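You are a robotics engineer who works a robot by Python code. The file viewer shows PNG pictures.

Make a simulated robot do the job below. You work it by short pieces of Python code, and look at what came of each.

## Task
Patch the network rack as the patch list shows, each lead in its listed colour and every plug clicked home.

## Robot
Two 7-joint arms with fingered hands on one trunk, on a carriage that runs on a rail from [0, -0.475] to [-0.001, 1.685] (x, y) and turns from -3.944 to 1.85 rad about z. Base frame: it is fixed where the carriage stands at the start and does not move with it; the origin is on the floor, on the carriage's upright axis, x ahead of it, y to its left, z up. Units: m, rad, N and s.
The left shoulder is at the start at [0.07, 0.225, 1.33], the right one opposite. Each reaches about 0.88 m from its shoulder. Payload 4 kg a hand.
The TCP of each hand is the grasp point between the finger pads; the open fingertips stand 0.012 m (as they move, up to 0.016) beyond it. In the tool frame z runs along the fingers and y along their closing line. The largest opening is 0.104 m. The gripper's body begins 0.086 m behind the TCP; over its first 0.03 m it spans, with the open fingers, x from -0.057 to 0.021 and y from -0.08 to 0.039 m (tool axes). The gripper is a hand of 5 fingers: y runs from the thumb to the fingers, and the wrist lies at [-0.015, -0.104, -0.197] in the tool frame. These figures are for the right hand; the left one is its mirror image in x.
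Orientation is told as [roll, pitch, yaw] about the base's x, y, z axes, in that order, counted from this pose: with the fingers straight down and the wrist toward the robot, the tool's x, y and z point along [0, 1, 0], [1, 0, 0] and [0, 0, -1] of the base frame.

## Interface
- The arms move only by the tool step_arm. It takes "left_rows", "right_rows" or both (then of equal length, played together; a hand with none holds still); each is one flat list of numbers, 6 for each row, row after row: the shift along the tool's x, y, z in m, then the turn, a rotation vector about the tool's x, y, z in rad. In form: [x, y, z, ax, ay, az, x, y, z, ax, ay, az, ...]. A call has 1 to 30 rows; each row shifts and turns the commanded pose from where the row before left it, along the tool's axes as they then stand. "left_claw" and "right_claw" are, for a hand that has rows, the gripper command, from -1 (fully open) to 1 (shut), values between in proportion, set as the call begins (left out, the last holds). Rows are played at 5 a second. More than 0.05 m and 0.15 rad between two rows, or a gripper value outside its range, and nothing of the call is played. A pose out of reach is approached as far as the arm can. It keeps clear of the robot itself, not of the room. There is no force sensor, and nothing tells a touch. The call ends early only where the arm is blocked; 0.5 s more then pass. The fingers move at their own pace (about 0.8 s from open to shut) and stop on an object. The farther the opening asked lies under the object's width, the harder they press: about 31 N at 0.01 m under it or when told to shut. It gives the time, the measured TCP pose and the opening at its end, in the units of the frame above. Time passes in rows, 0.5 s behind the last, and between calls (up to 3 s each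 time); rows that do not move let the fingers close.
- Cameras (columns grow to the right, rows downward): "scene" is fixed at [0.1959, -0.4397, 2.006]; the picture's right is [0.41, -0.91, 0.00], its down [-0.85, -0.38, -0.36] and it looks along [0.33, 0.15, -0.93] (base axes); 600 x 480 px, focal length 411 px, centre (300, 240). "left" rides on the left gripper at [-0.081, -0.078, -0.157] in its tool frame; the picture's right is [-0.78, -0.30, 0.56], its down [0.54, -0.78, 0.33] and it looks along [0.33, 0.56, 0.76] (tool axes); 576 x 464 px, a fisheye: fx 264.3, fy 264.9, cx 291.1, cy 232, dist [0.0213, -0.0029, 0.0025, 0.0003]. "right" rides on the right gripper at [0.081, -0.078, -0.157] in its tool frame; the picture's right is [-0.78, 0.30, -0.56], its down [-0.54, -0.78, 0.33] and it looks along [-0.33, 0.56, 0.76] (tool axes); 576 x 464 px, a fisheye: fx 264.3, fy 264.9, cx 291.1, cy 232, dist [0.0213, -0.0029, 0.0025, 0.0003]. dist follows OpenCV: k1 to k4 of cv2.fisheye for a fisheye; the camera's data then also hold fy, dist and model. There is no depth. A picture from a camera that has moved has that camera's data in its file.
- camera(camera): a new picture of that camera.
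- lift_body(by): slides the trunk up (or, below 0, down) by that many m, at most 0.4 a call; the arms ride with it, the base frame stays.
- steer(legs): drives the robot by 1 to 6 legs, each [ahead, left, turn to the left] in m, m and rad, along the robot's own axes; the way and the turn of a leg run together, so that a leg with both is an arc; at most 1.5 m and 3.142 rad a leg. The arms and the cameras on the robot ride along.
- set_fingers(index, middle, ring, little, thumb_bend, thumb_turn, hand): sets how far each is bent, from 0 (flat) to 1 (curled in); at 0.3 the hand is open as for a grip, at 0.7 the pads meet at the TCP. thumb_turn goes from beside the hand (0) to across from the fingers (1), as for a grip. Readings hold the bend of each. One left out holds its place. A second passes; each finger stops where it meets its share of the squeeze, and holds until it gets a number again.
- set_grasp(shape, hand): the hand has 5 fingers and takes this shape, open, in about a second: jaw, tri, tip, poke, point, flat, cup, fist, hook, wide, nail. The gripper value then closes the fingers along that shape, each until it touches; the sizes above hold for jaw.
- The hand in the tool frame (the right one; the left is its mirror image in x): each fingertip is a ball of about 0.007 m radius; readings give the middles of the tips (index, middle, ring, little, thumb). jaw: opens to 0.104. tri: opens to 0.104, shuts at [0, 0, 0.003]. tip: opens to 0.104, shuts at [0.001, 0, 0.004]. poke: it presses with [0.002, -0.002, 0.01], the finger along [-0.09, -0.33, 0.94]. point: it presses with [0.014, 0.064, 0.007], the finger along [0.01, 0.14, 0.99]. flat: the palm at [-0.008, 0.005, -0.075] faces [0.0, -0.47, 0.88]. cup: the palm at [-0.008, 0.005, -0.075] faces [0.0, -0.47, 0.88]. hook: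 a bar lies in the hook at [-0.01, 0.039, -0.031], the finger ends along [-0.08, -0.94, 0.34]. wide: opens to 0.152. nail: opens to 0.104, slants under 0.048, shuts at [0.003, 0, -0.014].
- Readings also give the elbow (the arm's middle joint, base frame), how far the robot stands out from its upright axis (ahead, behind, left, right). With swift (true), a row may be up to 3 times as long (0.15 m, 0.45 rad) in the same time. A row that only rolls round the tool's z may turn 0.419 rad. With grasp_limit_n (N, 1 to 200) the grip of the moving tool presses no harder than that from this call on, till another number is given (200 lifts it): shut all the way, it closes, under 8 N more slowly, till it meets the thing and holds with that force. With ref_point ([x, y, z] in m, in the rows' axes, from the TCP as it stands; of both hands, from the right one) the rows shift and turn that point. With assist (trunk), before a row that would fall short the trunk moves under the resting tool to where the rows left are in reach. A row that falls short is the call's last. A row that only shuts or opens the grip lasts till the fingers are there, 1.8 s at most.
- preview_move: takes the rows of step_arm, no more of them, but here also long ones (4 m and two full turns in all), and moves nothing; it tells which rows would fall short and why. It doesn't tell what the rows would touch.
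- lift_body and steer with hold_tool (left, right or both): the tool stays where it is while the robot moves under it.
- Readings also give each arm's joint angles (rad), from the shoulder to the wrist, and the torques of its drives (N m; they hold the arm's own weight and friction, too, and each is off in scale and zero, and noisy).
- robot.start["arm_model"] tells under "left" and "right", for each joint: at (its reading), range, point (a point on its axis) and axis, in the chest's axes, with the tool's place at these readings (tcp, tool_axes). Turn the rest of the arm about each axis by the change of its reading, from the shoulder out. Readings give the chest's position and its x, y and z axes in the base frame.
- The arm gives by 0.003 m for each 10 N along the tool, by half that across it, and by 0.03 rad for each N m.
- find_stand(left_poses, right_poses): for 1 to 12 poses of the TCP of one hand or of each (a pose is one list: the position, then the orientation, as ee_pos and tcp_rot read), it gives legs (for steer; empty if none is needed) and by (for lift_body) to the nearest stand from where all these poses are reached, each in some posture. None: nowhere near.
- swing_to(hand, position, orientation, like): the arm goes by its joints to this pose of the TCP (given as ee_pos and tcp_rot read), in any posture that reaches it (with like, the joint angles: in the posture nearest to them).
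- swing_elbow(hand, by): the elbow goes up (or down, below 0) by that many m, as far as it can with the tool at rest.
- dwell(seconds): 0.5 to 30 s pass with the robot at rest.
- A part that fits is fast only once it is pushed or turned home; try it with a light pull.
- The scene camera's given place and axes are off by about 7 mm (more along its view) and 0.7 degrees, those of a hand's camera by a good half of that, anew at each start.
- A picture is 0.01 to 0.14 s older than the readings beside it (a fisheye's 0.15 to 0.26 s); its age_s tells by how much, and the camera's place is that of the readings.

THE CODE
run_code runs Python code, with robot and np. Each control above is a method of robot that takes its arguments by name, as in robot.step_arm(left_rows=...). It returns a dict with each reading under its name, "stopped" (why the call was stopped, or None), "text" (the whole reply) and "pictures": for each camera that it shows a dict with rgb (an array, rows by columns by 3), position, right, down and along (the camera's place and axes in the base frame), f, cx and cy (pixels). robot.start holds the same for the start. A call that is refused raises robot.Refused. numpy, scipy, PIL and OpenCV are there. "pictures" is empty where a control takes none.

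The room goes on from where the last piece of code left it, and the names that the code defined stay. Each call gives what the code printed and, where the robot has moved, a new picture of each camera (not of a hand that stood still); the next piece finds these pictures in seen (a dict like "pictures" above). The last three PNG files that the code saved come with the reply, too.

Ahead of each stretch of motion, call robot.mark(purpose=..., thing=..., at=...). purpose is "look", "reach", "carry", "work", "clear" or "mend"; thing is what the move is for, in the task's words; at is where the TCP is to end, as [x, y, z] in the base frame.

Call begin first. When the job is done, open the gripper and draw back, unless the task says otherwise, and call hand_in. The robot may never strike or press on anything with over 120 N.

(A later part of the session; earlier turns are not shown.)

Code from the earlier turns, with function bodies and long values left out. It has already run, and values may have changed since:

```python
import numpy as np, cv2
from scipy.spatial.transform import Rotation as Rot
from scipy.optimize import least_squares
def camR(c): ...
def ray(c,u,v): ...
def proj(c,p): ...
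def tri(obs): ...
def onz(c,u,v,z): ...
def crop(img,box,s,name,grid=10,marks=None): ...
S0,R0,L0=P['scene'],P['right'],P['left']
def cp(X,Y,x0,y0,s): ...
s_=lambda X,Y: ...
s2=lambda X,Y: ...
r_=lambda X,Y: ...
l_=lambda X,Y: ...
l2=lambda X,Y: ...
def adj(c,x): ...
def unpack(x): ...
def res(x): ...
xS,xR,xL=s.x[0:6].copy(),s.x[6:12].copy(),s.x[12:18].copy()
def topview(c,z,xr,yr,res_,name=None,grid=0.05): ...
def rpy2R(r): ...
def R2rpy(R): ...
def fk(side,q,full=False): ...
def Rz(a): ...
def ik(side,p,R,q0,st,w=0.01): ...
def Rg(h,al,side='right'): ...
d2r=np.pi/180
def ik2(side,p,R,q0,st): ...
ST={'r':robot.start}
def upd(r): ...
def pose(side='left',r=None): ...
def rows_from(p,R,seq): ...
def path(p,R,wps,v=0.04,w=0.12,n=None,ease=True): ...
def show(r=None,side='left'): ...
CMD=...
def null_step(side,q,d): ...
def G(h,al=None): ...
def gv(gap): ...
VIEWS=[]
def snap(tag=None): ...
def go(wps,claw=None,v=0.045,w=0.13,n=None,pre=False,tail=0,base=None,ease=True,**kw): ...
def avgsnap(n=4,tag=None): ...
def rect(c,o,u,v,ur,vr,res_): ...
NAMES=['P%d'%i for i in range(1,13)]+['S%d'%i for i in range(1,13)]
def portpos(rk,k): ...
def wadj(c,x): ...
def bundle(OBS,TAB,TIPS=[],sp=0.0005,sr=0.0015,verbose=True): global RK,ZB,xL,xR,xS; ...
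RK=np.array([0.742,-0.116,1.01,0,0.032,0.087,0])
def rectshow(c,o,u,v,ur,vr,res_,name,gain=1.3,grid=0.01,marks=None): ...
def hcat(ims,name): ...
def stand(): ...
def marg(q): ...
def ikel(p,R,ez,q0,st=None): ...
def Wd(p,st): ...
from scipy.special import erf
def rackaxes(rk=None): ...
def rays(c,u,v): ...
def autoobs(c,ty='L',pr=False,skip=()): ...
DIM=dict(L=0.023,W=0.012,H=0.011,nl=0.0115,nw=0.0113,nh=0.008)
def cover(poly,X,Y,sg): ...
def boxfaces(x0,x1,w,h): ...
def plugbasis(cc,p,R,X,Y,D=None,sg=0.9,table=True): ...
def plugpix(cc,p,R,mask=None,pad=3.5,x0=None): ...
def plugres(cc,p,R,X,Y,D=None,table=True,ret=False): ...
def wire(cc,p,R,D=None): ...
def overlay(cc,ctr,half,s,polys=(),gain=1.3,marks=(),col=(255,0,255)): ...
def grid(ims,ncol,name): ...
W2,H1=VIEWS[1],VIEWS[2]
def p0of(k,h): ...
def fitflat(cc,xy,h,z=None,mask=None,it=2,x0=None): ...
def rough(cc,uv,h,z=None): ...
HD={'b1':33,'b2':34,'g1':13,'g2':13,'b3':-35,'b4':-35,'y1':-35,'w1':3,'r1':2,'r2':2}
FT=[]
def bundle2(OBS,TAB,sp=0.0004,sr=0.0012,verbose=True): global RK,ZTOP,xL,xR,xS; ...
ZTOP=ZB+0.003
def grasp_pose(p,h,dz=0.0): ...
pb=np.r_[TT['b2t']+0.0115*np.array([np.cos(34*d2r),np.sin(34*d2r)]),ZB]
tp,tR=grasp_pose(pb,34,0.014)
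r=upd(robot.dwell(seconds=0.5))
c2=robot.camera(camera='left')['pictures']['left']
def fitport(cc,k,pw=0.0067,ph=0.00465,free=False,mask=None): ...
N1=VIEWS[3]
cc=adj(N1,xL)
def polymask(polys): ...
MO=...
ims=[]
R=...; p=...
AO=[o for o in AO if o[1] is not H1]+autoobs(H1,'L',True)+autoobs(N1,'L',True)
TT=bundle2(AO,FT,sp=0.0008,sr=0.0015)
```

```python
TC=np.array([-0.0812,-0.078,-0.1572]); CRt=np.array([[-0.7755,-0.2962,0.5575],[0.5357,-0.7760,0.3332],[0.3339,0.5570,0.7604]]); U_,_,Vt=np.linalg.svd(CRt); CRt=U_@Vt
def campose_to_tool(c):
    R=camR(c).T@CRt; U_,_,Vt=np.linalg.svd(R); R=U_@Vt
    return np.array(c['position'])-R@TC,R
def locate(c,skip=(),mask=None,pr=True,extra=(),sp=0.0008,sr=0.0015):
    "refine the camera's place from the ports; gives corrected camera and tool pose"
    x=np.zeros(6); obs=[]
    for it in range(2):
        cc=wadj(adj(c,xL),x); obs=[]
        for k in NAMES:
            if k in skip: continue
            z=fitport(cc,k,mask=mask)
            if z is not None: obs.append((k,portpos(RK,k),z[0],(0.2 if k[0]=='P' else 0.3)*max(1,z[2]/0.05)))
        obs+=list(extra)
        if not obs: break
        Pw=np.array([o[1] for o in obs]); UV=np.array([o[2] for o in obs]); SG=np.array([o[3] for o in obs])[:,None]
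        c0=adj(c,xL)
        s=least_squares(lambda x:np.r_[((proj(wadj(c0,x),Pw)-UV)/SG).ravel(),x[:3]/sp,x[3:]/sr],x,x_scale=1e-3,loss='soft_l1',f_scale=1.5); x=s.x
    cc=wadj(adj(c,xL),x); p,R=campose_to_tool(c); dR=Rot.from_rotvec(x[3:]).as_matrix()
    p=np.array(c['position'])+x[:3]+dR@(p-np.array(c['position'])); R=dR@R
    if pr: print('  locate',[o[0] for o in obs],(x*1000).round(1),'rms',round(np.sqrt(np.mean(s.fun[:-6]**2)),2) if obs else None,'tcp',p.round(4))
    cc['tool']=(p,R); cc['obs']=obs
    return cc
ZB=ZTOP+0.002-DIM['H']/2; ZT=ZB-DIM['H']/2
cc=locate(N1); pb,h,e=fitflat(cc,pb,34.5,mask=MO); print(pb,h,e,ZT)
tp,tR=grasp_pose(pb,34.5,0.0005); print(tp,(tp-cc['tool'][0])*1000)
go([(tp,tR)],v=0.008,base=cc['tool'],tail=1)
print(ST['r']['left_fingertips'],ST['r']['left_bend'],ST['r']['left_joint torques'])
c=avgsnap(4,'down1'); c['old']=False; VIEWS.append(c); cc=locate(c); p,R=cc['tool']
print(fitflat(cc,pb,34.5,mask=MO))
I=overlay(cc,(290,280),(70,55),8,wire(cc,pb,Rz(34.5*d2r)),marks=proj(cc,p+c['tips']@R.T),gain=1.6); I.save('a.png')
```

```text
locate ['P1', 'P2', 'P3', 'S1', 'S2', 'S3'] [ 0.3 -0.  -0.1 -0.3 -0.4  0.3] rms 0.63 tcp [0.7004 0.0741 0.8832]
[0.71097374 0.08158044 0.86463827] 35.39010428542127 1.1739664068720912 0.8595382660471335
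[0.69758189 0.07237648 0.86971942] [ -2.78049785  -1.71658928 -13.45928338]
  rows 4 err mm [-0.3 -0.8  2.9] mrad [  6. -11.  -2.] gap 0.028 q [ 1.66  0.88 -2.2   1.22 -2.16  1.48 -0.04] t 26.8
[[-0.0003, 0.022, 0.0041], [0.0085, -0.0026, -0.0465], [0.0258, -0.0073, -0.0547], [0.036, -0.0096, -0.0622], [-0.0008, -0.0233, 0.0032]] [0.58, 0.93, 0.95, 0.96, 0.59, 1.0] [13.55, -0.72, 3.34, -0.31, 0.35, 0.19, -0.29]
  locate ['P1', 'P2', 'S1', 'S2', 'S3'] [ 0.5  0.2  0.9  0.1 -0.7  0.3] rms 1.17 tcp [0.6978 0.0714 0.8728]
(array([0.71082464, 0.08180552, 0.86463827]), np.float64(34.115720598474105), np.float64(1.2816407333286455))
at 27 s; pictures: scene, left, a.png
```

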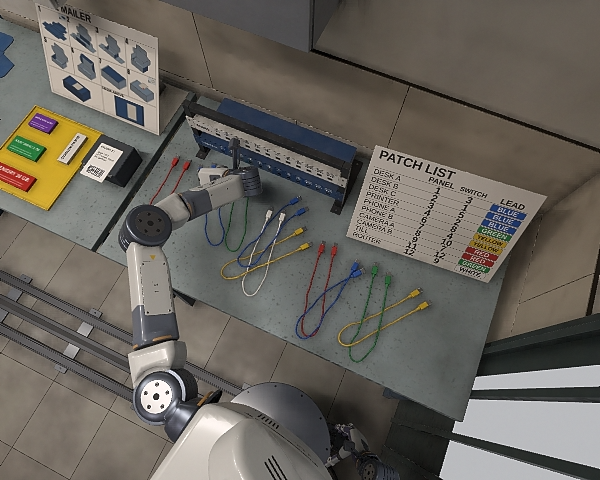

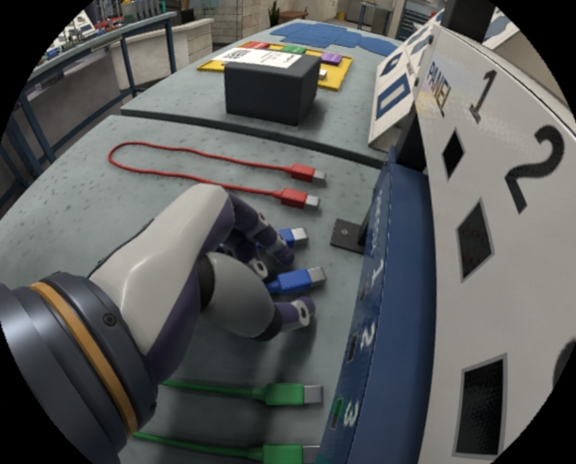

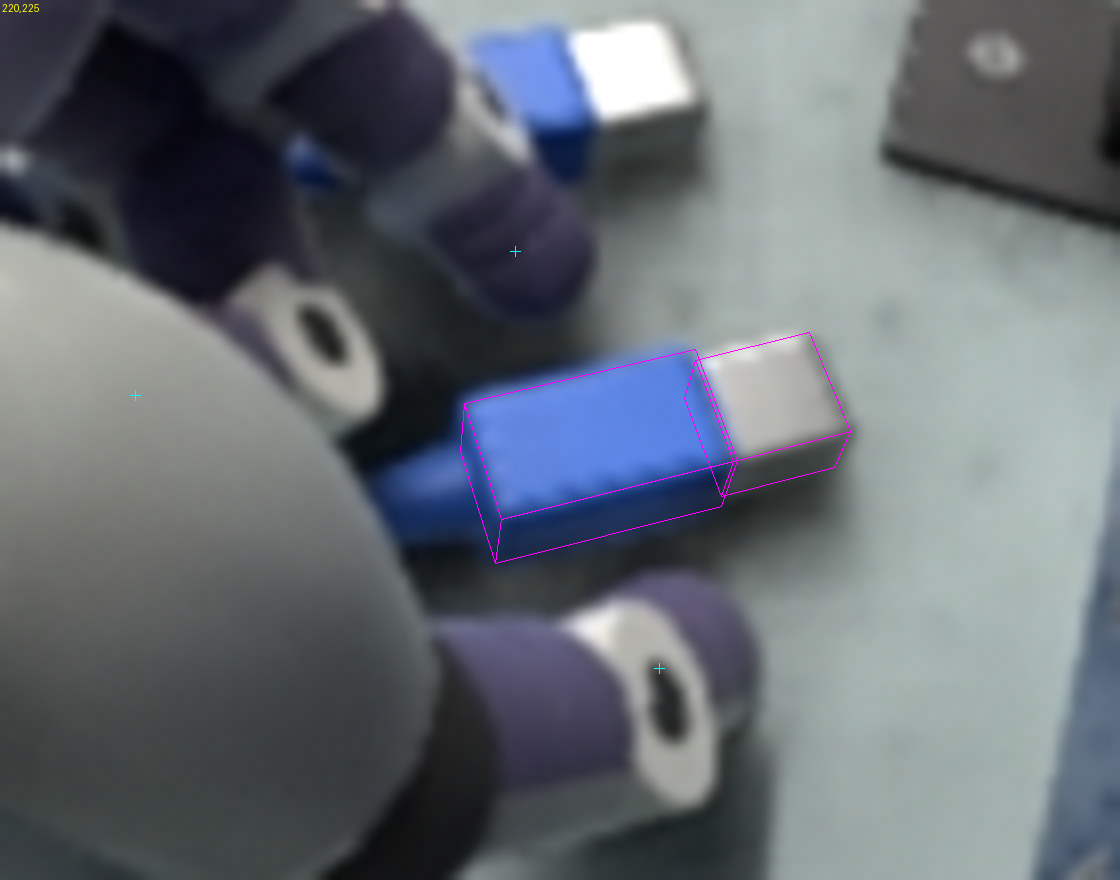

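```python
D1=VIEWS[-1]; D1c=cc
def hold(n=1,claw=None,**kw):
    if claw is not None: kw['left_claw']=claw
    r=upd(robot.step_arm(left_rows=[0.]*6*n,**kw)); print('  gap',r['left_finger_gap'],'tips',r['left_fingertips'][0],r['left_fingertips'][4],'tq',r['left_joint torques'],'t',r['clock']); return r
hold(1,1.0)
c=avgsnap(4,'shut1'); c['old']=False; VIEWS.append(c); cc=locate(c); p,R=cc['tool']
I=overlay(cc,(290,280),(70,55),8,wire(cc,pb,Rz(34.5*d2r)),marks=proj(cc,p+c['tips']@R.T),gain=1.6); I.save('a.png')
```

```text
gap 0.0144 tips [-0.0019, 0.0136, 0.0042] [-0.0011, -0.016, 0.0027] tq [13.45, -1.75, 3.92, -1.11, 0.19, -0.15, -0.27] t 27.5
  locate ['P1', 'P2', 'S1', 'S2', 'S3'] [ 0.6 -0.6 -0.5  0.5 -0.5  0. ] rms 0.95 tcp [0.6968 0.0716 0.8729]
at 28 s; pictures: scene, left, a.png
```

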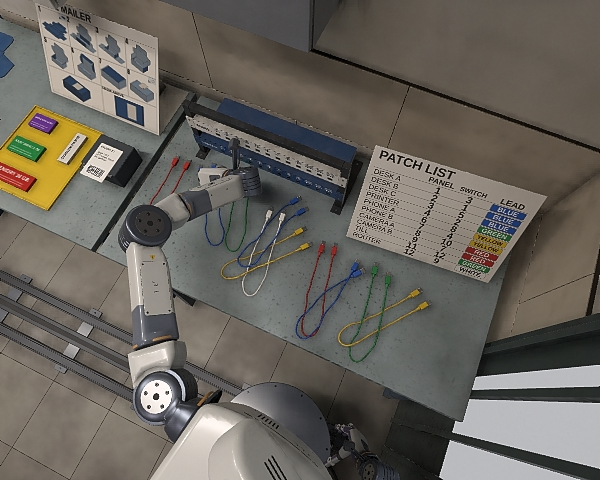

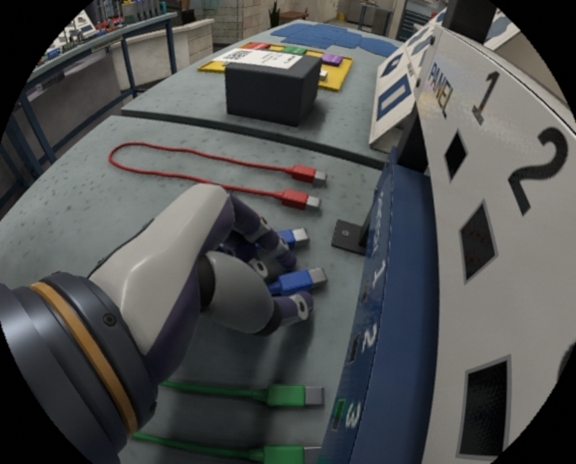

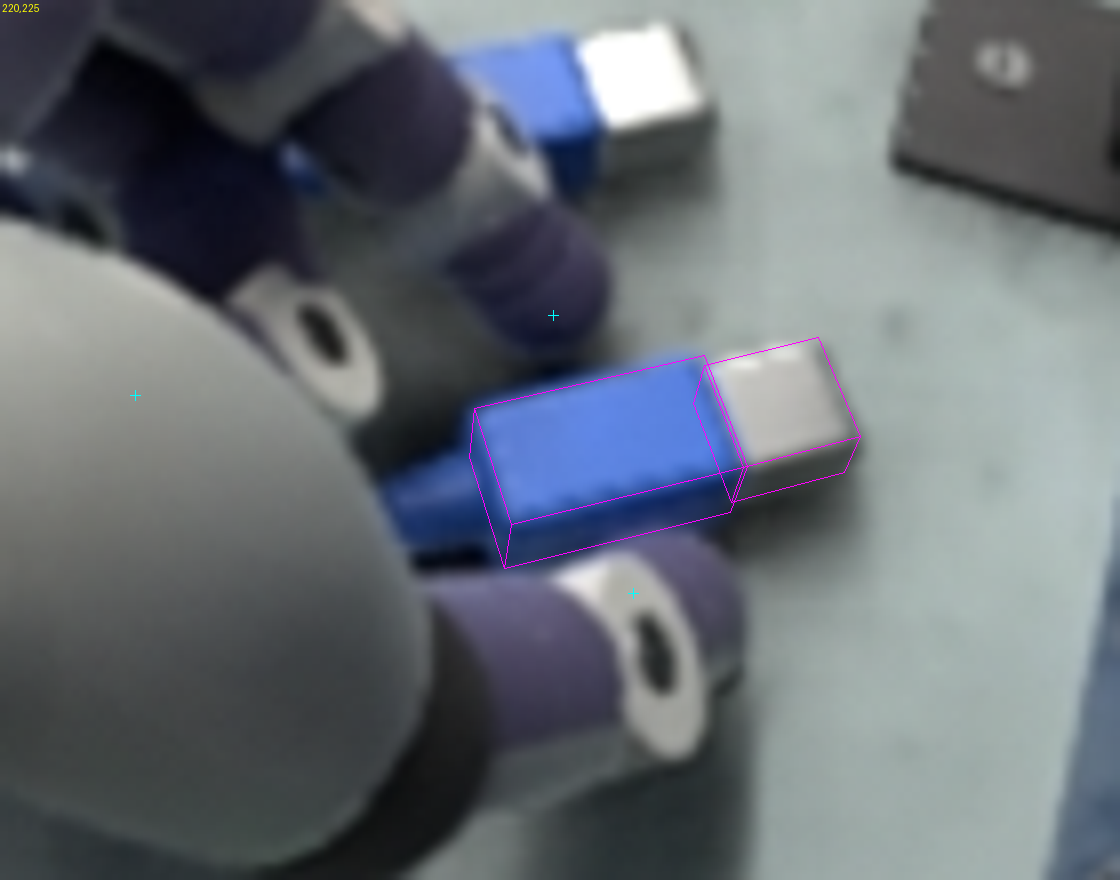

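```python
hold(2)
c=avgsnap(4,'shut2'); c['old']=False; VIEWS.append(c); cc=locate(c); p,R=cc['tool']
I=overlay(cc,(290,280),(70,55),8,wire(cc,pb,Rz(34.5*d2r)),marks=proj(cc,p+c['tips']@R.T),gain=1.6); I.save('a.png')
```

```text
gap 0.0072 tips [-0.0004, 0.0087, 0.004] [-0.0021, -0.0116, 0.0024] tq [14.05, -0.65, 3.57, -1.61, -0.23, 0.35, -0.18] t 28.4
  locate ['P1', 'P2', 'S2', 'S3'] [ 0.4 -0.2  0.  -0.2 -0.5 -0.1] rms 0.29 tcp [0.6973 0.0706 0.8719]
at 28 s; pictures: scene, left, a.png
```

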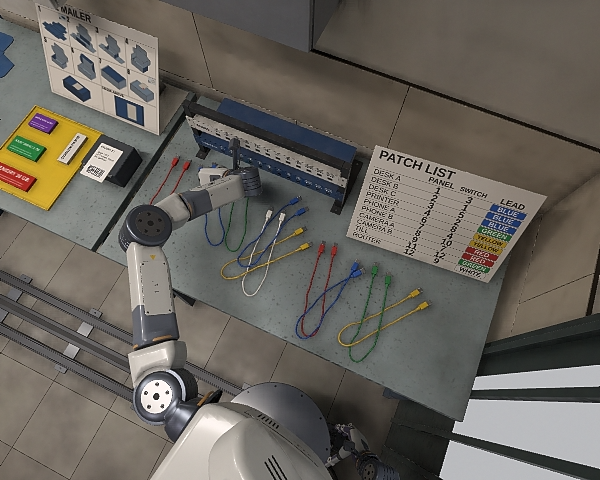

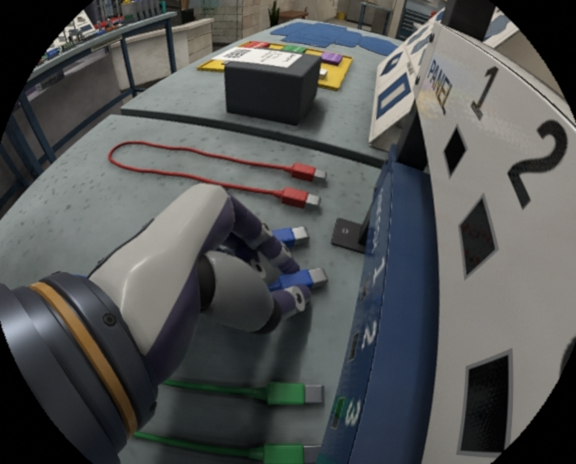

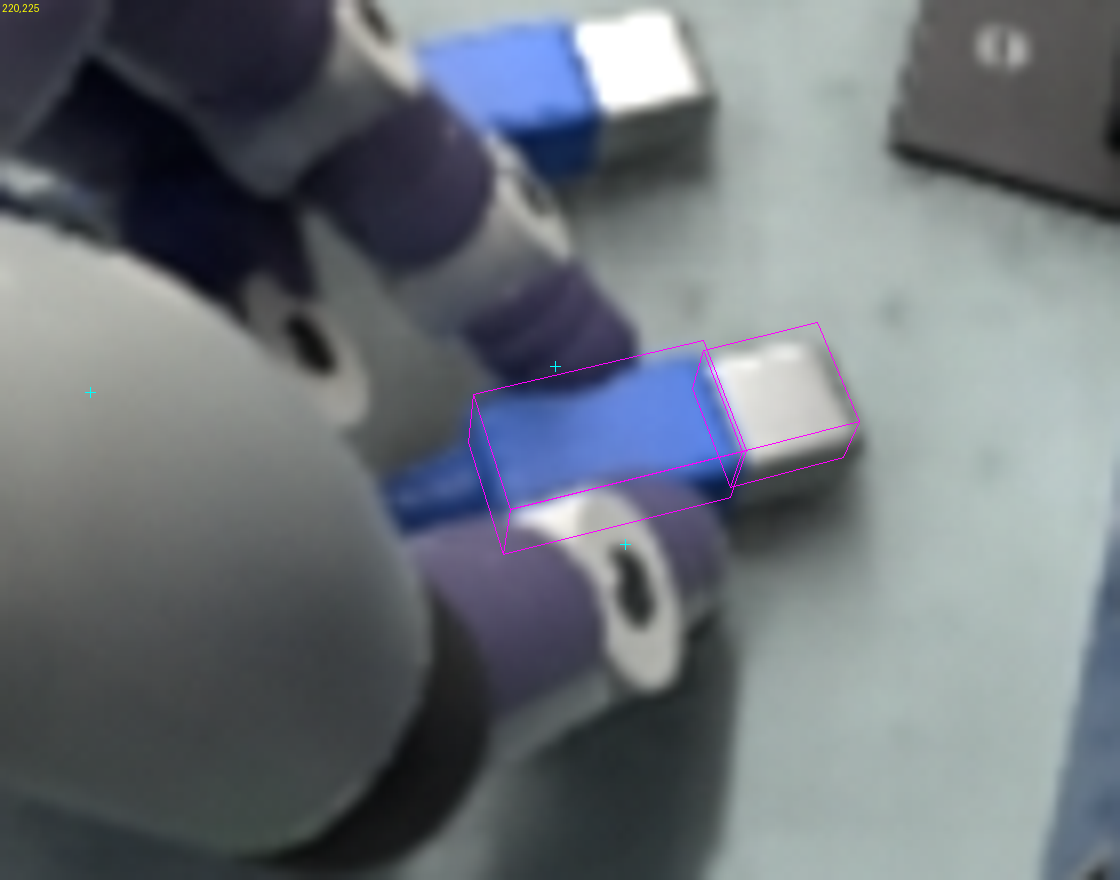

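```python
SH=cc
s1=portpos(RK,'S1'); print(s1)
robot.mark(purpose='carry',thing='blue lead, plug to switch port 1',at=[float(a) for a in s1+[-0.015,0,0.005]])
p,R=CMD['left']
go([(p+[-0.002,0,0.02],R),(np.array([0.694,s1[1]+0.004,0.925]),G(12))],v=0.015,w=0.1,base=(p,R))
c=avgsnap(4,'lift1'); c['old']=False; VIEWS.append(c); cc=locate(c); p,R=cc['tool']
print(ST['r']['left_fingertips'])
I=overlay(cc,(300,280),(70,55),8,marks=proj(cc,p+c['tips']@R.T),gain=1.6); I.save('a.png')
```

```text
[0.73986415 0.04981147 0.92807525]
  rows 7 err mm [-0.2 -0.8 -2.3] mrad [ 4. -2. -0.] gap 0.0082 q [ 1.79  1.11 -2.15  1.55 -2.4   1.38 -0.29] t 30.2
  locate ['P1', 'P2', 'P3', 'P4', 'S1', 'S2', 'S3', 'S4', 'S5'] [ 0.3 -0.2  0.2  0.1 -0.4  0.3] rms 0.45 tcp [0.6946 0.0522 0.923 ]
[[-0.0003, 0.0103, 0.0049], [0.0095, -0.0022, -0.0597], [0.025, -0.0037, -0.0659], [0.0364, -0.005, -0.0708], [-0.0004, -0.0131, 0.0025]]
at 30 s; pictures: scene, left, a.png
```

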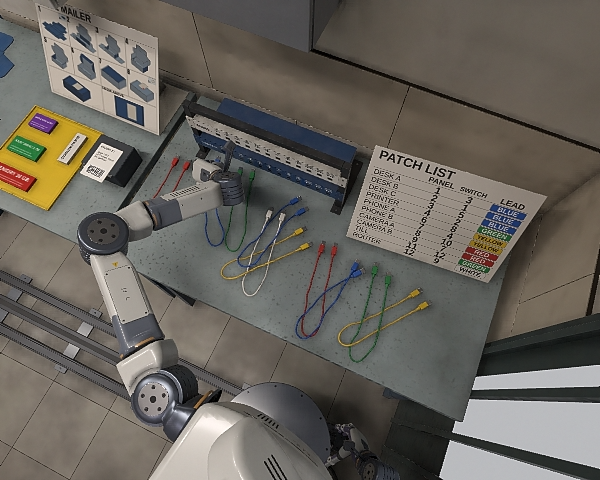

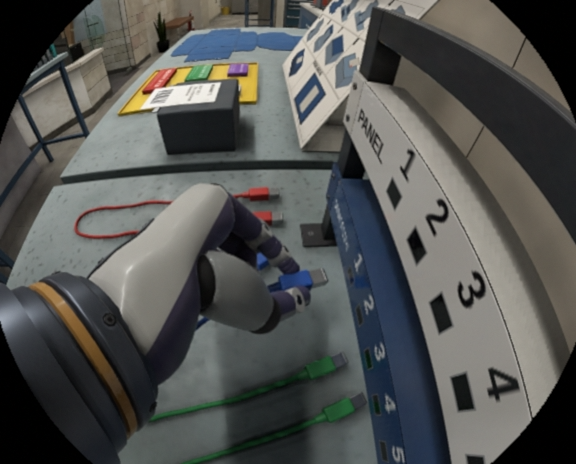

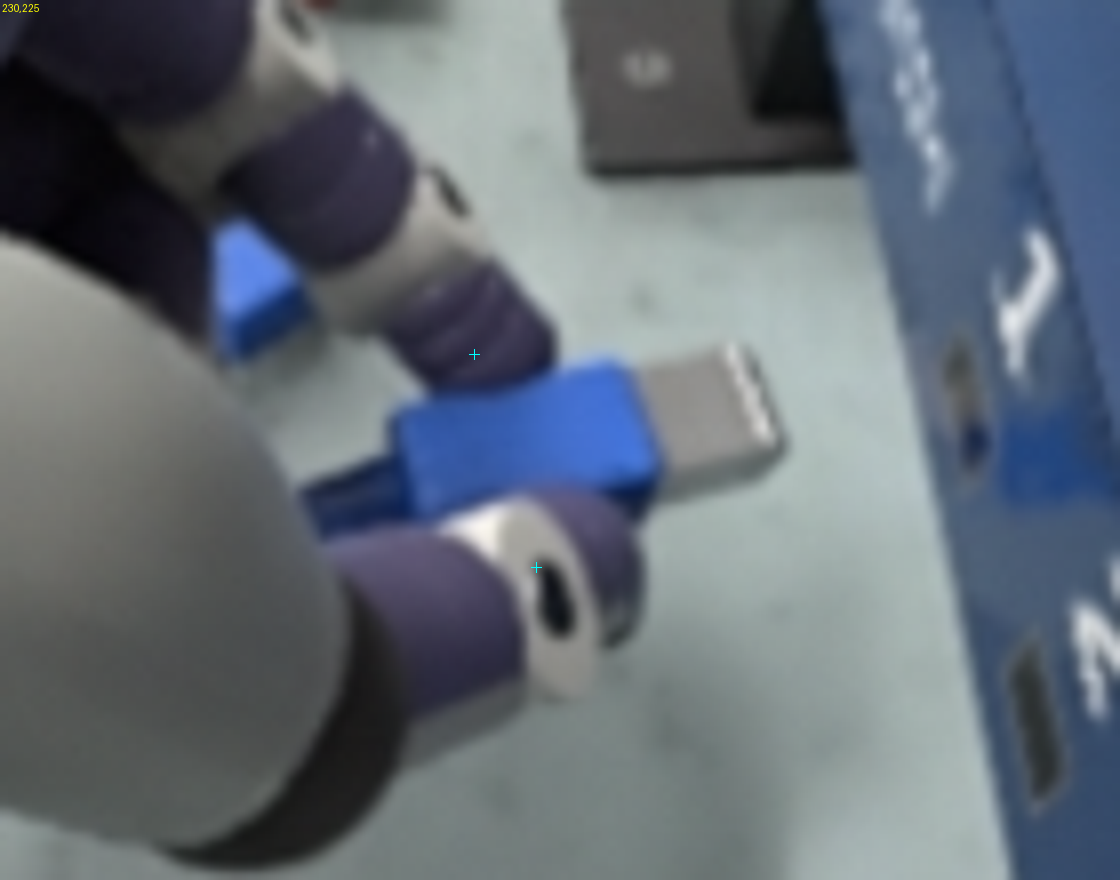

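```python
def cp8(pl,x0=230,y0=225): return [(x0+a/8-.5,y0+b/8-.5) for a,b in pl]
MG=polymask([cp8([(200,100),(500,220),(575,330),(570,385),(510,418),(420,412),(340,340),(200,300)]),cp8([(0,400),(300,470),(330,520),(430,505),(520,468),(600,472),(655,540),(660,660),(560,720),(0,720)])])
pg,hg,e=fitflat(SH,pb,34.5,mask=MG); print(pg,hg,e)
def to_tool(cc,p,R): tp,tR=cc['tool']; return tR.T@(p-tp),tR.T@R
def to_world(cc,p,R): tp,tR=cc['tool']; return tp+tR@p,tR@R
RN=G(0).T   # nominal plug axes in the tool frame
def describe(pt,Rt): return 'plug in hand (fwd,left,up) mm',((RN.T@pt)*1000).round(2),'roll,pitch(+down),yaw deg',(Rot.from_matrix(RN.T@Rt).as_rotvec()/d2r).round(1)
IH=to_tool(SH,pg,Rz(hg*d2r)); print(describe(*IH))
def fithand(cc,IH,sig=(0.003,0.003,0.0005,3,3,10),mask=None,x0=None,it=2):
    mask=MG if mask is None else mask
    def P_(v): return to_world(cc,IH[0]+RN@v[:3],IH[1]@Rot.from_rotvec(v[3:]).as_matrix())
    sg=np.array(sig,float); sg[3:]*=d2r; v=np.zeros(6)
    for i in range(it):
        X,Y=plugpix(cc,*P_(v),mask,x0=x0)
        s=least_squares(lambda v:np.r_[plugres(cc,*P_(v),X,Y,table=False)/3,v/sg],v,x_scale=[1e-3]*3+[.05]*3,loss='soft_l1',f_scale=1.0,max_nfev=30); v=s.x
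    sd=np.sqrt(np.diag(np.linalg.inv(s.jac.T@s.jac)))
    return (IH[0]+RN@v[:3],IH[1]@Rot.from_rotvec(v[3:]).as_matrix()),np.sqrt(np.mean(s.fun[:-6]**2))*3,np.r_[sd[:3]*1000,sd[3:]/d2r].round(2)
ims=[overlay(SH,(300,280),(36,24),8,wire(SH,pg,Rz(hg*d2r)),gain=1.6)]
for sig in [(0.003,0.003,0.0001,.1,.1,10),(0.003,0.003,0.0005,5,5,10),(0.003,0.003,0.003,15,15,10)]:
    I2,e,sd=fithand(cc,IH,sig); print(describe(*I2),round(e,2),sd); ims.append(overlay(cc,(300,280),(36,24),8,wire(cc,*to_world(cc,*I2)),gain=1.6))
grid(ims,2,'a.png')
I2,e,sd=fithand(SH,IH,(0.003,0.003,0.0005,5,5,10)); print('shut',describe(*I2),round(e,2),sd)
```

```text
[0.71121751 0.08021594 0.86463827] 33.70340862965939 1.0010961362893864
('plug in hand (fwd,left,up) mm', array([16.8 ,  0.1 , -7.47]), 'roll,pitch(+down),yaw deg', array([ 0.2,  0.6, -0.6]))
('plug in hand (fwd,left,up) mm', array([16.91, -0.72, -7.44]), 'roll,pitch(+down),yaw deg', array([ 0.2,  0.6, -1.5])) 0.84 [0.11 0.09 0.1  0.1  0.1  0.3 ]
('plug in hand (fwd,left,up) mm', array([16.59, -1.19, -6.38]), 'roll,pitch(+down),yaw deg', array([ 0.3,  1.8, -0.9])) 0.83 [0.29 0.43 0.99 1.2  1.43 0.69]
('plug in hand (fwd,left,up) mm', array([16.04, -2.18, -4.04]), 'roll,pitch(+down),yaw deg', array([ 0.5,  2.1, -0.5])) 0.82 [0.3  0.46 1.05 1.2  1.4  0.68]
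shut ('plug in hand (fwd,left,up) mm', array([15.81,  0.46, -7.58]), 'roll,pitch(+down),yaw deg', array([ 2.3, 12.9,  3.7])) 0.97 [0.19 0.26 0.49 1.36 0.99 0.51]
at 30 s; pictures: a.png
```

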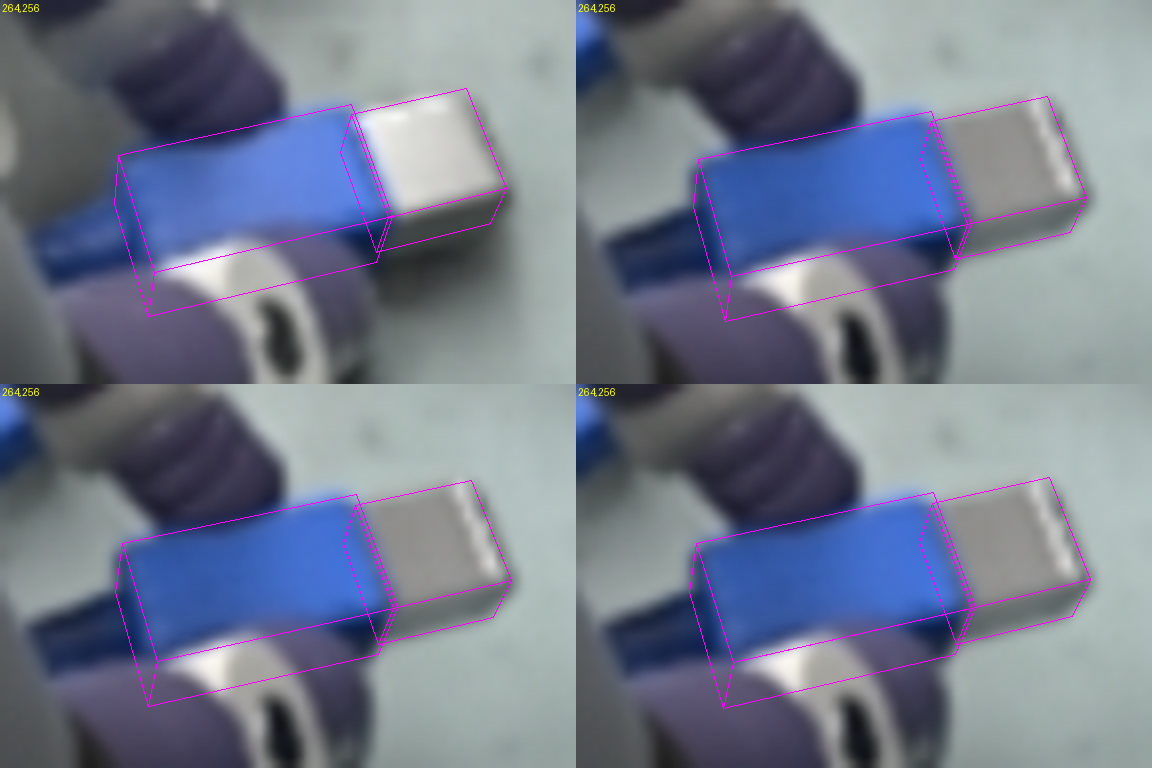

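```python
IH1,e,sd=fithand(cc,IH,(0.003,0.003,0.0001,.1,.1,10))
def ins_pose(k,IH,depth,off=(0,0)):
    "tool pose that puts the nose tip 'depth' inside the mouth of port k"
    u,n,up=rackaxes(); Rp=Rz(RK[3]); po=portpos(RK,k)+n*(depth-DIM['nl'])-u*off[0]+up*off[1]
    R=Rp@IH[1].T; return po-R@IH[0],R
def nose_err(cc,k,IH):
    p,R=to_world(cc,*IH); u,n,up=rackaxes(); d=p+R[:,0]*DIM['nl']-portpos(RK,k)
    return np.array([d@n,-d@u,d@up]),Rot.from_matrix(R@Rz(RK[3]).T).as_rotvec()
def portquad(cc,k):
    u,n,up=rackaxes(); p=portpos(RK,k); return proj(cc,np.array([p+u*a*0.0067+up*b*0.00465 for a,b in((-1,-1),(1,-1),(1,1),(-1,1))]))
def look(tag,k,IH,skip=(),refit=True,sig=(0.003,0.003,0.0001,.1,.1,10),x0=None,mask=None):
    c=avgsnap(4,tag); c['old']=False; VIEWS.append(c); cc=locate(c,skip=skip); e=0
    if refit: IH,e,sd=fithand(cc,IH,sig,mask=mask,x0=x0)
    d,w=nose_err(cc,k,IH); print('  in hand',((RN.T@IH[0])*1000).round(1),(Rot.from_matrix(RN.T@IH[1]).as_rotvec()/d2r).round(1),'fit',round(e,2),'| nose (in,left,up) mm',(d*1000).round(1),'rot deg',(w/d2r).round(1))
    a=overlay(cc,(312,275),(40,30),7,gain=1.6); b=overlay(cc,(312,275),(40,30),7,wire(cc,*to_world(cc,*IH))+[portquad(cc,k)],gain=1.6)
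    grid([a,b],2,'a.png'); return cc,IH
go([ins_pose('S1',IH1,-0.003)],v=0.012,w=0.08,base=cc['tool'],tail=1)
cc,IH2=look('pre1','S1',IH1,skip=('S1',))
```

```text
rows 5 err mm [-0.1  1.2  1.1] mrad [2. 1. 4.] gap 0.0083 q [ 1.83  1.17 -2.15  1.57 -2.44  1.23 -0.44] t 31.7
  locate ['P1', 'P2', 'P3', 'P4', 'P5', 'S2', 'S3', 'S4', 'S5'] [ 2.2  1.1  0.3 -0.7 -1.4  1.7] rms 0.26 tcp [0.7081 0.0504 0.9372]
  in hand [16.8 -0.5 -7.4] [ 0.2  0.6 -1.9] fit 1.79 | nose (in,left,up) mm [-2.8  0.6  1.8] rot deg [-0.   0.1 -0. ]
at 32 s; pictures: scene, left, a.png
```

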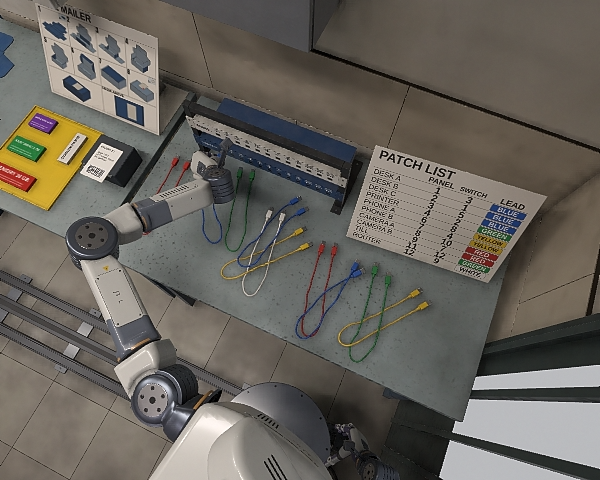

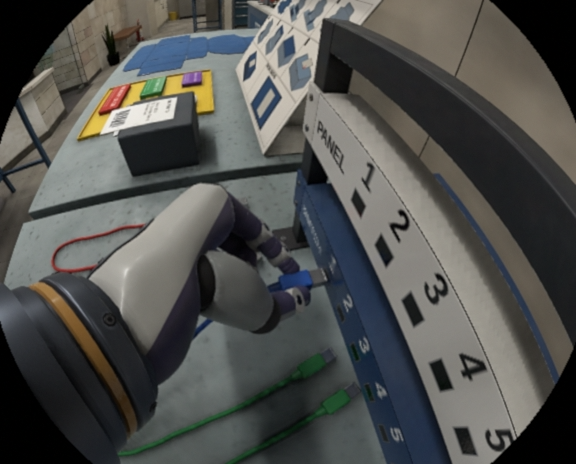

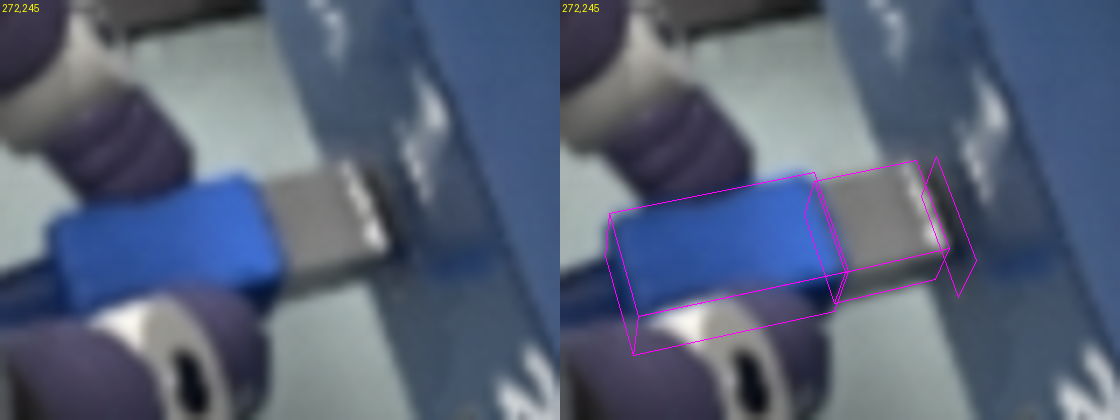

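```python
def nudge(cc,k,IH,depth,off=(0,0),rot=True,**kw):
    p,R=ins_pose(k,IH,depth,off)
    if not rot:
        R=cc['tool'][1]; u,n,up=rackaxes(); tip=portpos(RK,k)+n*depth-u*off[0]+up*off[1]; p=tip-R@(IH[0]+IH[1][:,0]*DIM['nl'])
    kw.setdefault('v',0.006); return go([(p,R)],base=cc['tool'],**kw)
nudge(cc,'S1',IH1,-0.001,tail=1)
cc,IH2=look('pre2','S1',IH1,skip=('S1',)); print(ST['r']['left_joint torques'],ST['r']['chest position'])
```

```text
rows 2 err mm [-0.3 -0.3  0.3] mrad [ 1.  3. -4.] gap 0.0083 q [ 1.82  1.17 -2.15  1.56 -2.44  1.22 -0.44] t 32.3
  locate ['P1', 'P2', 'P3', 'P4', 'P5', 'S2', 'S3', 'S4', 'S5'] [-0.7  0.4  0.1  0.3 -0.5 -0.1] rms 0.2 tcp [0.7099 0.0493 0.9353]
  in hand [16.8 -0.5 -7.4] [ 0.2  0.6 -1.9] fit 1.76 | nose (in,left,up) mm [-1.1 -0.7 -0.1] rot deg [ 0.   0.1 -0.6]
[13.24, -2.78, 6.32, -0.98, -0.93, 0.17, -0.14] [0.0011, -0.4196, 1.1561]
at 32 s; pictures: scene, a.png
```

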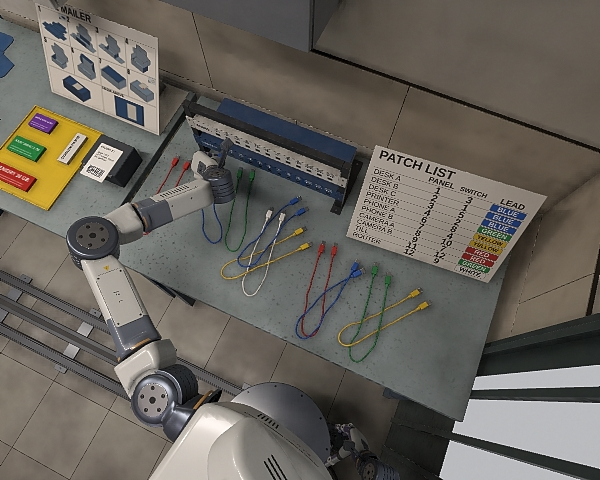

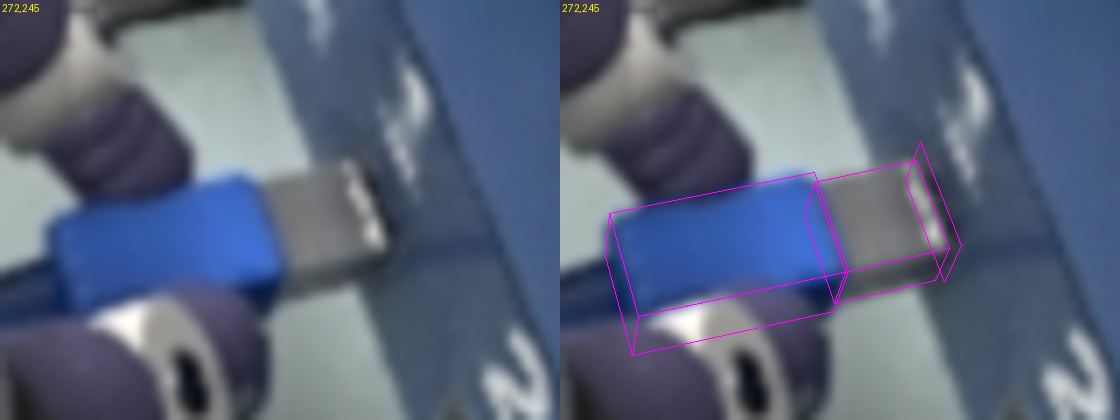

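```python
robot.mark(purpose='work',thing='blue plug into switch port 1',at=[float(a) for a in ins_pose('S1',IH1,0.012)[0]])
go([ins_pose('S1',IH1,0.0005),ins_pose('S1',IH1,0.006)],v=0.003,base=cc['tool'],ease=False)
cc,IH2=look('in1','S1',IH1,skip=('S1',),refit=False); print(ST['r']['left_joint torques'],ST['r']['left_fingertips'])
```

```text
rows 3 err mm [-3.7  1.5 -2.9] mrad [ 5. -5.  3.] gap 0.0082 q [ 1.81  1.15 -2.15  1.54 -2.45  1.22 -0.42] t 33.5
  locate ['P1', 'P2', 'P3', 'P4', 'P5', 'S2', 'S3', 'S4', 'S5'] [ 0.2 -0.2 -0.2  0.1 -0.2 -0.5] rms 0.21 tcp [0.7144 0.0505 0.9343]
  in hand [16.9 -0.7 -7.4] [ 0.2  0.6 -1.5] fit 0 | nose (in,left,up) mm [ 3.6  0.6 -0.8] rot deg [ 0.3 -0.3  0.3]
[14.55, -3.77, 7.0, -1.04, -1.2, -0.32, -0.02] [[-0.0012, 0.0097, 0.0045], [0.009, -0.0015, -0.0589], [0.025, -0.0037, -0.0659], [0.0367, -0.006, -0.071], [-0.0009, -0.0126, 0.0021]]
at 34 s; pictures: scene, left, a.png
```

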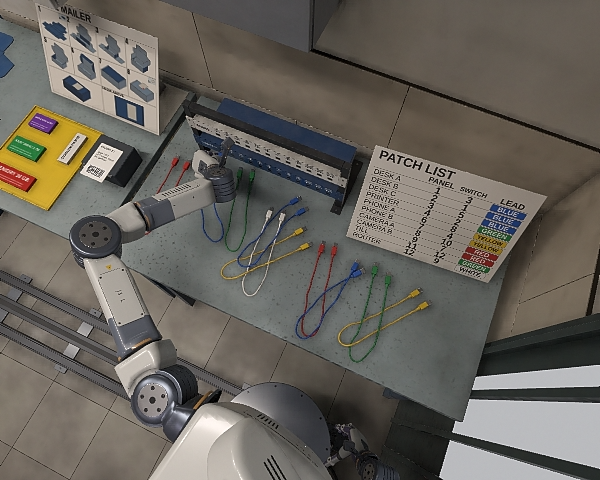

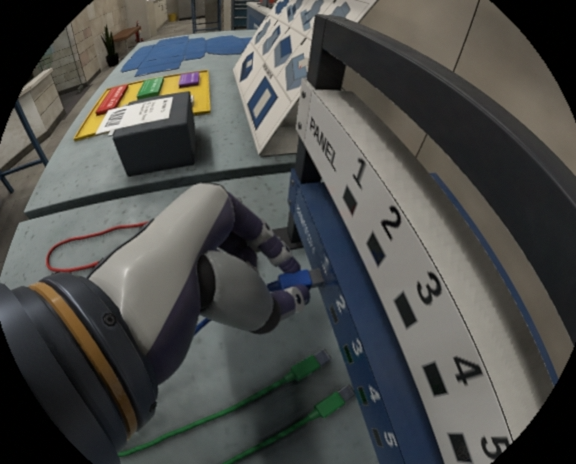

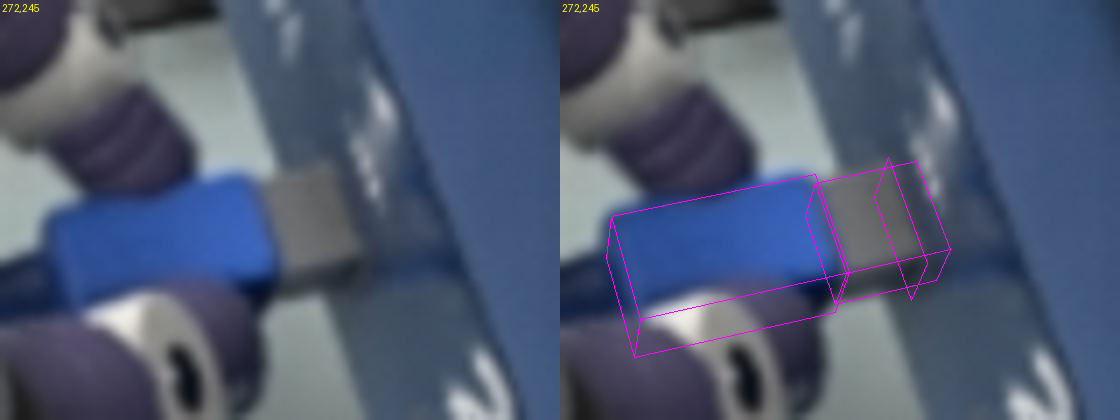

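```python
def push(d,n=3,tail=0,dl=0,du=0,**kw):
    u,nn,up=rackaxes(); p,R=CMD['left']; return go([(p+nn*d-u*dl+up*du,R)],base=(p,R),n=n,ease=False,tail=tail,**kw)
push(0.008,3)
cc,IH2=look('in2','S1',IH1,skip=('S1',),refit=False); print(ST['r']['left_joint torques'],ST['r']['left_fingertips'])
```

```text
rows 3 err mm [-6.3  2.9 -0.1] mrad [ 5. -3.  4.] gap 0.0061 q [ 1.8   1.14 -2.14  1.51 -2.43  1.21 -0.44] t 34.8
  locate ['P1', 'P2', 'P3', 'P4', 'S2', 'S3', 'S4', 'S5'] [ 0.  -0.1  0.3  0.3 -0.7 -0.8] rms 0.24 tcp [0.7196 0.0513 0.9357]
  in hand [16.9 -0.7 -7.4] [ 0.2  0.6 -1.5] fit 0 | nose (in,left,up) mm [8.8 1.5 0.5] rot deg [ 0.2 -0.2  0.4]
[15.16, -4.97, 7.76, -2.52, -1.62, -0.83, 0.1] [[-0.0008, 0.0103, 0.0042], [0.009, -0.0015, -0.0589], [0.025, -0.0036, -0.0649], [0.0374, -0.0066, -0.0695], [0.001, -0.0104, 0.0019]]
at 35 s; pictures: scene, left, a.png
```

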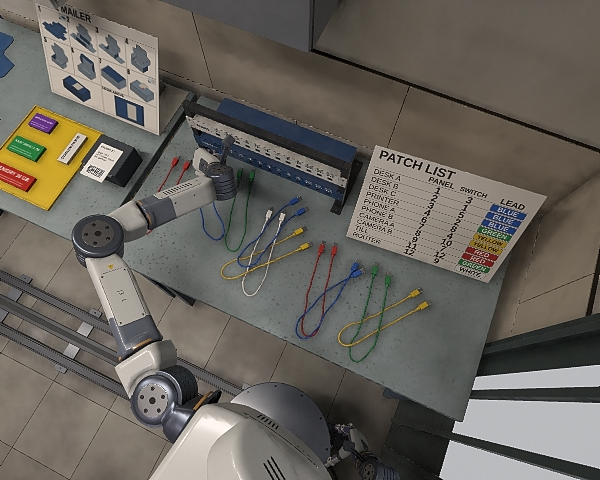

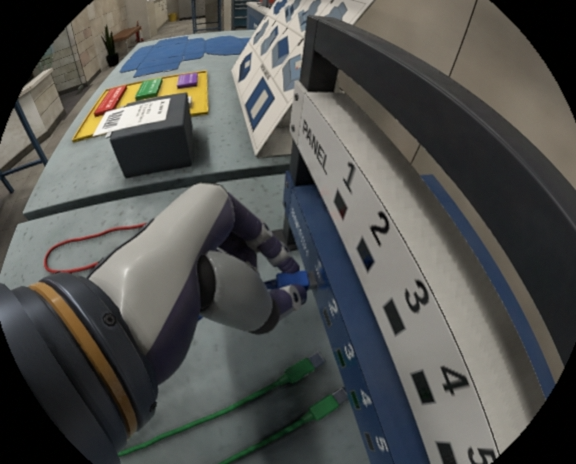

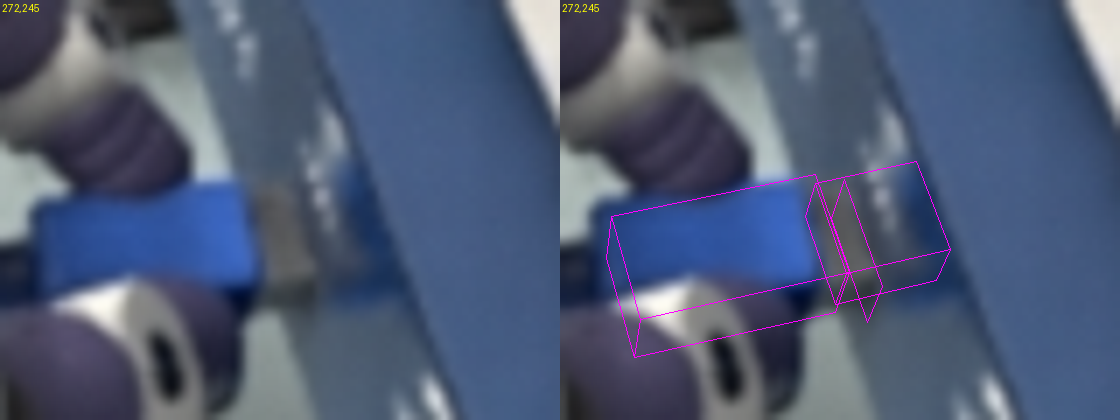

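```python
def fitseat(cc,k,v0=(-0.005,0,0),mask=None,x0=None,pitch=False):
    "boot front face relative to the mouth: out (neg), left, yaw"
    u,n,up=rackaxes(); mask=MG if mask is None else mask
    def P_(v):
        D=dict(DIM); D['nl']=max(-v[0],0.0003)
        return portpos(RK,k)+n*v[0]-u*v[1],Rz(RK[3]+v[2]),D
    v=np.array(v0,float)
    for i in range(2):
        p,R,D=P_(v); keep=DIM['nl']; DIM['nl']=D['nl']+0.001; X,Y=plugpix(cc,p,R,mask,x0=x0,pad=3); DIM['nl']=keep
        def f(v):
            p,R,D=P_(v); return plugres(cc,p,R,X,Y,D,table=False)
        s=least_squares(f,v,x_scale=[1e-3,1e-3,.05],loss='soft_l1',max_nfev=30); v=s.x
    p,R,D=P_(v); print('  seat',k,'gap mm %.1f left %.1f yaw %.1f fit %.2f'%(-v[0]*1000,v[1]*1000,v[2]/d2r,np.sqrt(np.mean(s.fun**2))))
    return v,wire(cc,p,R,D)
v,w_=fitseat(cc,'S1',(-0.005,0.0005,-0.1))
grid([overlay(cc,(300,275),(40,30),7,gain=1.6),overlay(cc,(300,275),(40,30),7,w_+[portquad(cc,'S1')],gain=1.6)],2,'a.png')
```

```text
seat S1 gap mm 5.2 left 1.2 yaw -6.3 fit 1.43
at 35 s; pictures: a.png
```

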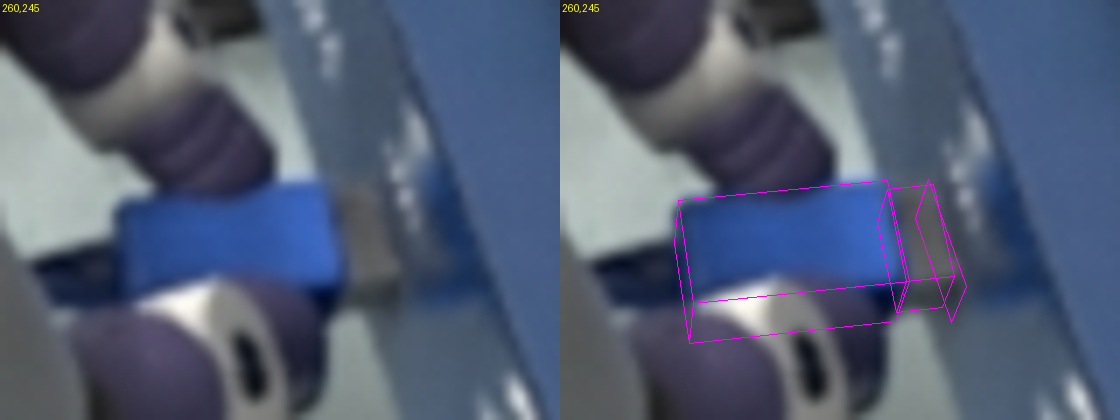

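```python
def push(d,n=3,tail=0,dl=0,du=0,yaw=0,pitch=0,**kw):
    u,nn,up=rackaxes(); p,R=CMD['left']; dR=Rot.from_rotvec([0,pitch*d2r,yaw*d2r]).as_matrix(); g=R@(RN@[0.003,0,-0.005])
    return go([(p+g-dR@g+nn*d-u*dl+up*du,dR@R)],base=(p,R),n=n,ease=False,tail=tail,**kw)
def seat(tag,k,v0=(-0.003,0,0),skip=(),mask=None):
    c=avgsnap(4,tag); c['old']=False; VIEWS.append(c); cc=locate(c,skip=tuple(skip)+(k,),pr=False)
    v,w_=fitseat(cc,k,v0,mask=mask); p,R=cc['tool']; u,n,up=rackaxes(); d=p-portpos(RK,k); dc=CMD['left'][0]-portpos(RK,k)
    print('  tcp rel port',(np.array([d@n,-d@u,d@up])*1000).round(1),'cmd',(np.array([dc@n,-dc@u,dc@up])*1000).round(1),'tq',ST['r']['left_joint torques'])
    grid([overlay(cc,(300,275),(40,30),7,gain=1.6),overlay(cc,(300,275),(40,30),7,w_+[portquad(cc,k)],gain=1.6)],2,'a.png'); return cc,v
push(0.003,3,dl=-0.0035,yaw=3)
cc,v=seat('in3','S1')
```

```text
rows 3 err mm [-4.   4.5 -0.7] mrad [ 1. -1.  9.] gap 0.0061 q [ 1.79  1.1  -2.13  1.48 -2.4   1.25 -0.4 ] t 35.9
  seat S1 gap mm 2.6 left 1.0 yaw -1.9 fit 1.41
  tcp rel port [-17.5  -0.1   7.6] cmd [-12.   -3.4   7.3] tq [15.52, -5.32, 7.52, -1.47, -1.6, -1.0, 0.08]
at 36 s; pictures: scene, left, a.png
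```

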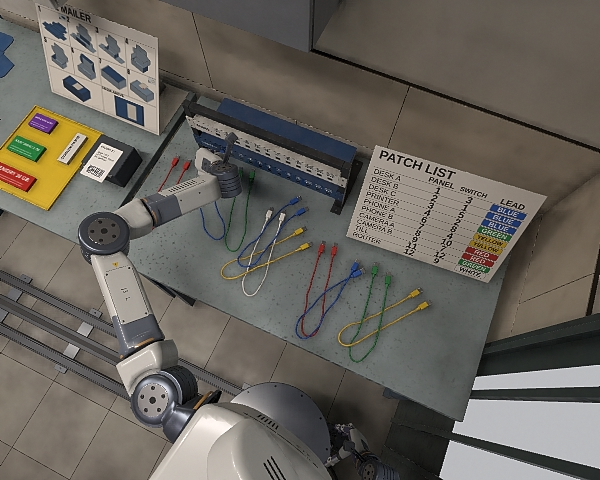

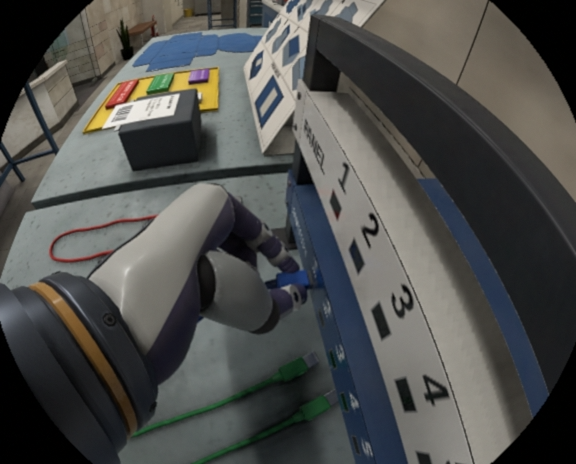

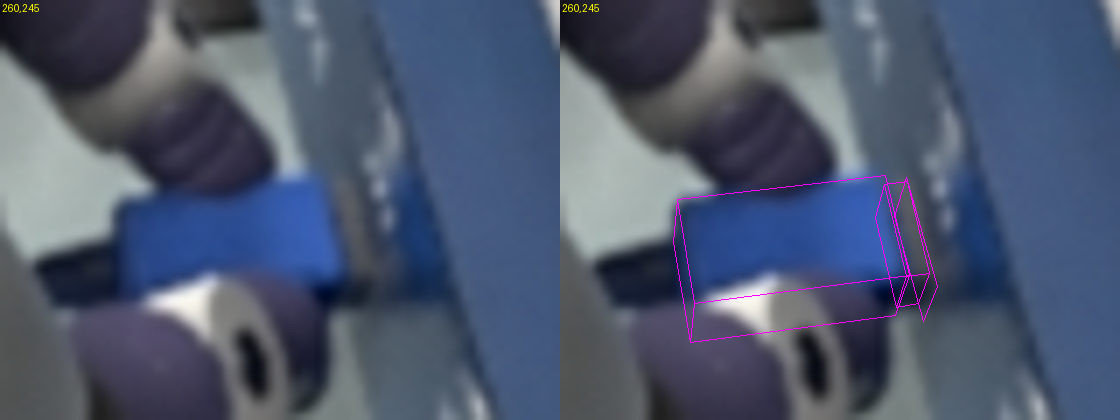

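```python
push(0.004,3,dl=-0.0015,yaw=0.5)
cc,v=seat('in4','S1',(-0.001,0,0))
```

```text
rows 3 err mm [-7.5  5.3 -1.2] mrad [1. 1. 5.] gap 0.0065 q [ 1.78  1.08 -2.13  1.46 -2.4   1.26 -0.4 ] t 37.0
  seat S1 gap mm -0.5 left 0.7 yaw 0.2 fit 1.60
  tcp rel port [-14.6  -1.2   7.2] cmd [-8.  -4.9  7.3] tq [16.87, -7.06, 8.9, -1.68, -1.92, -1.98, 0.18]
at 37 s; pictures: scene, a.png
```

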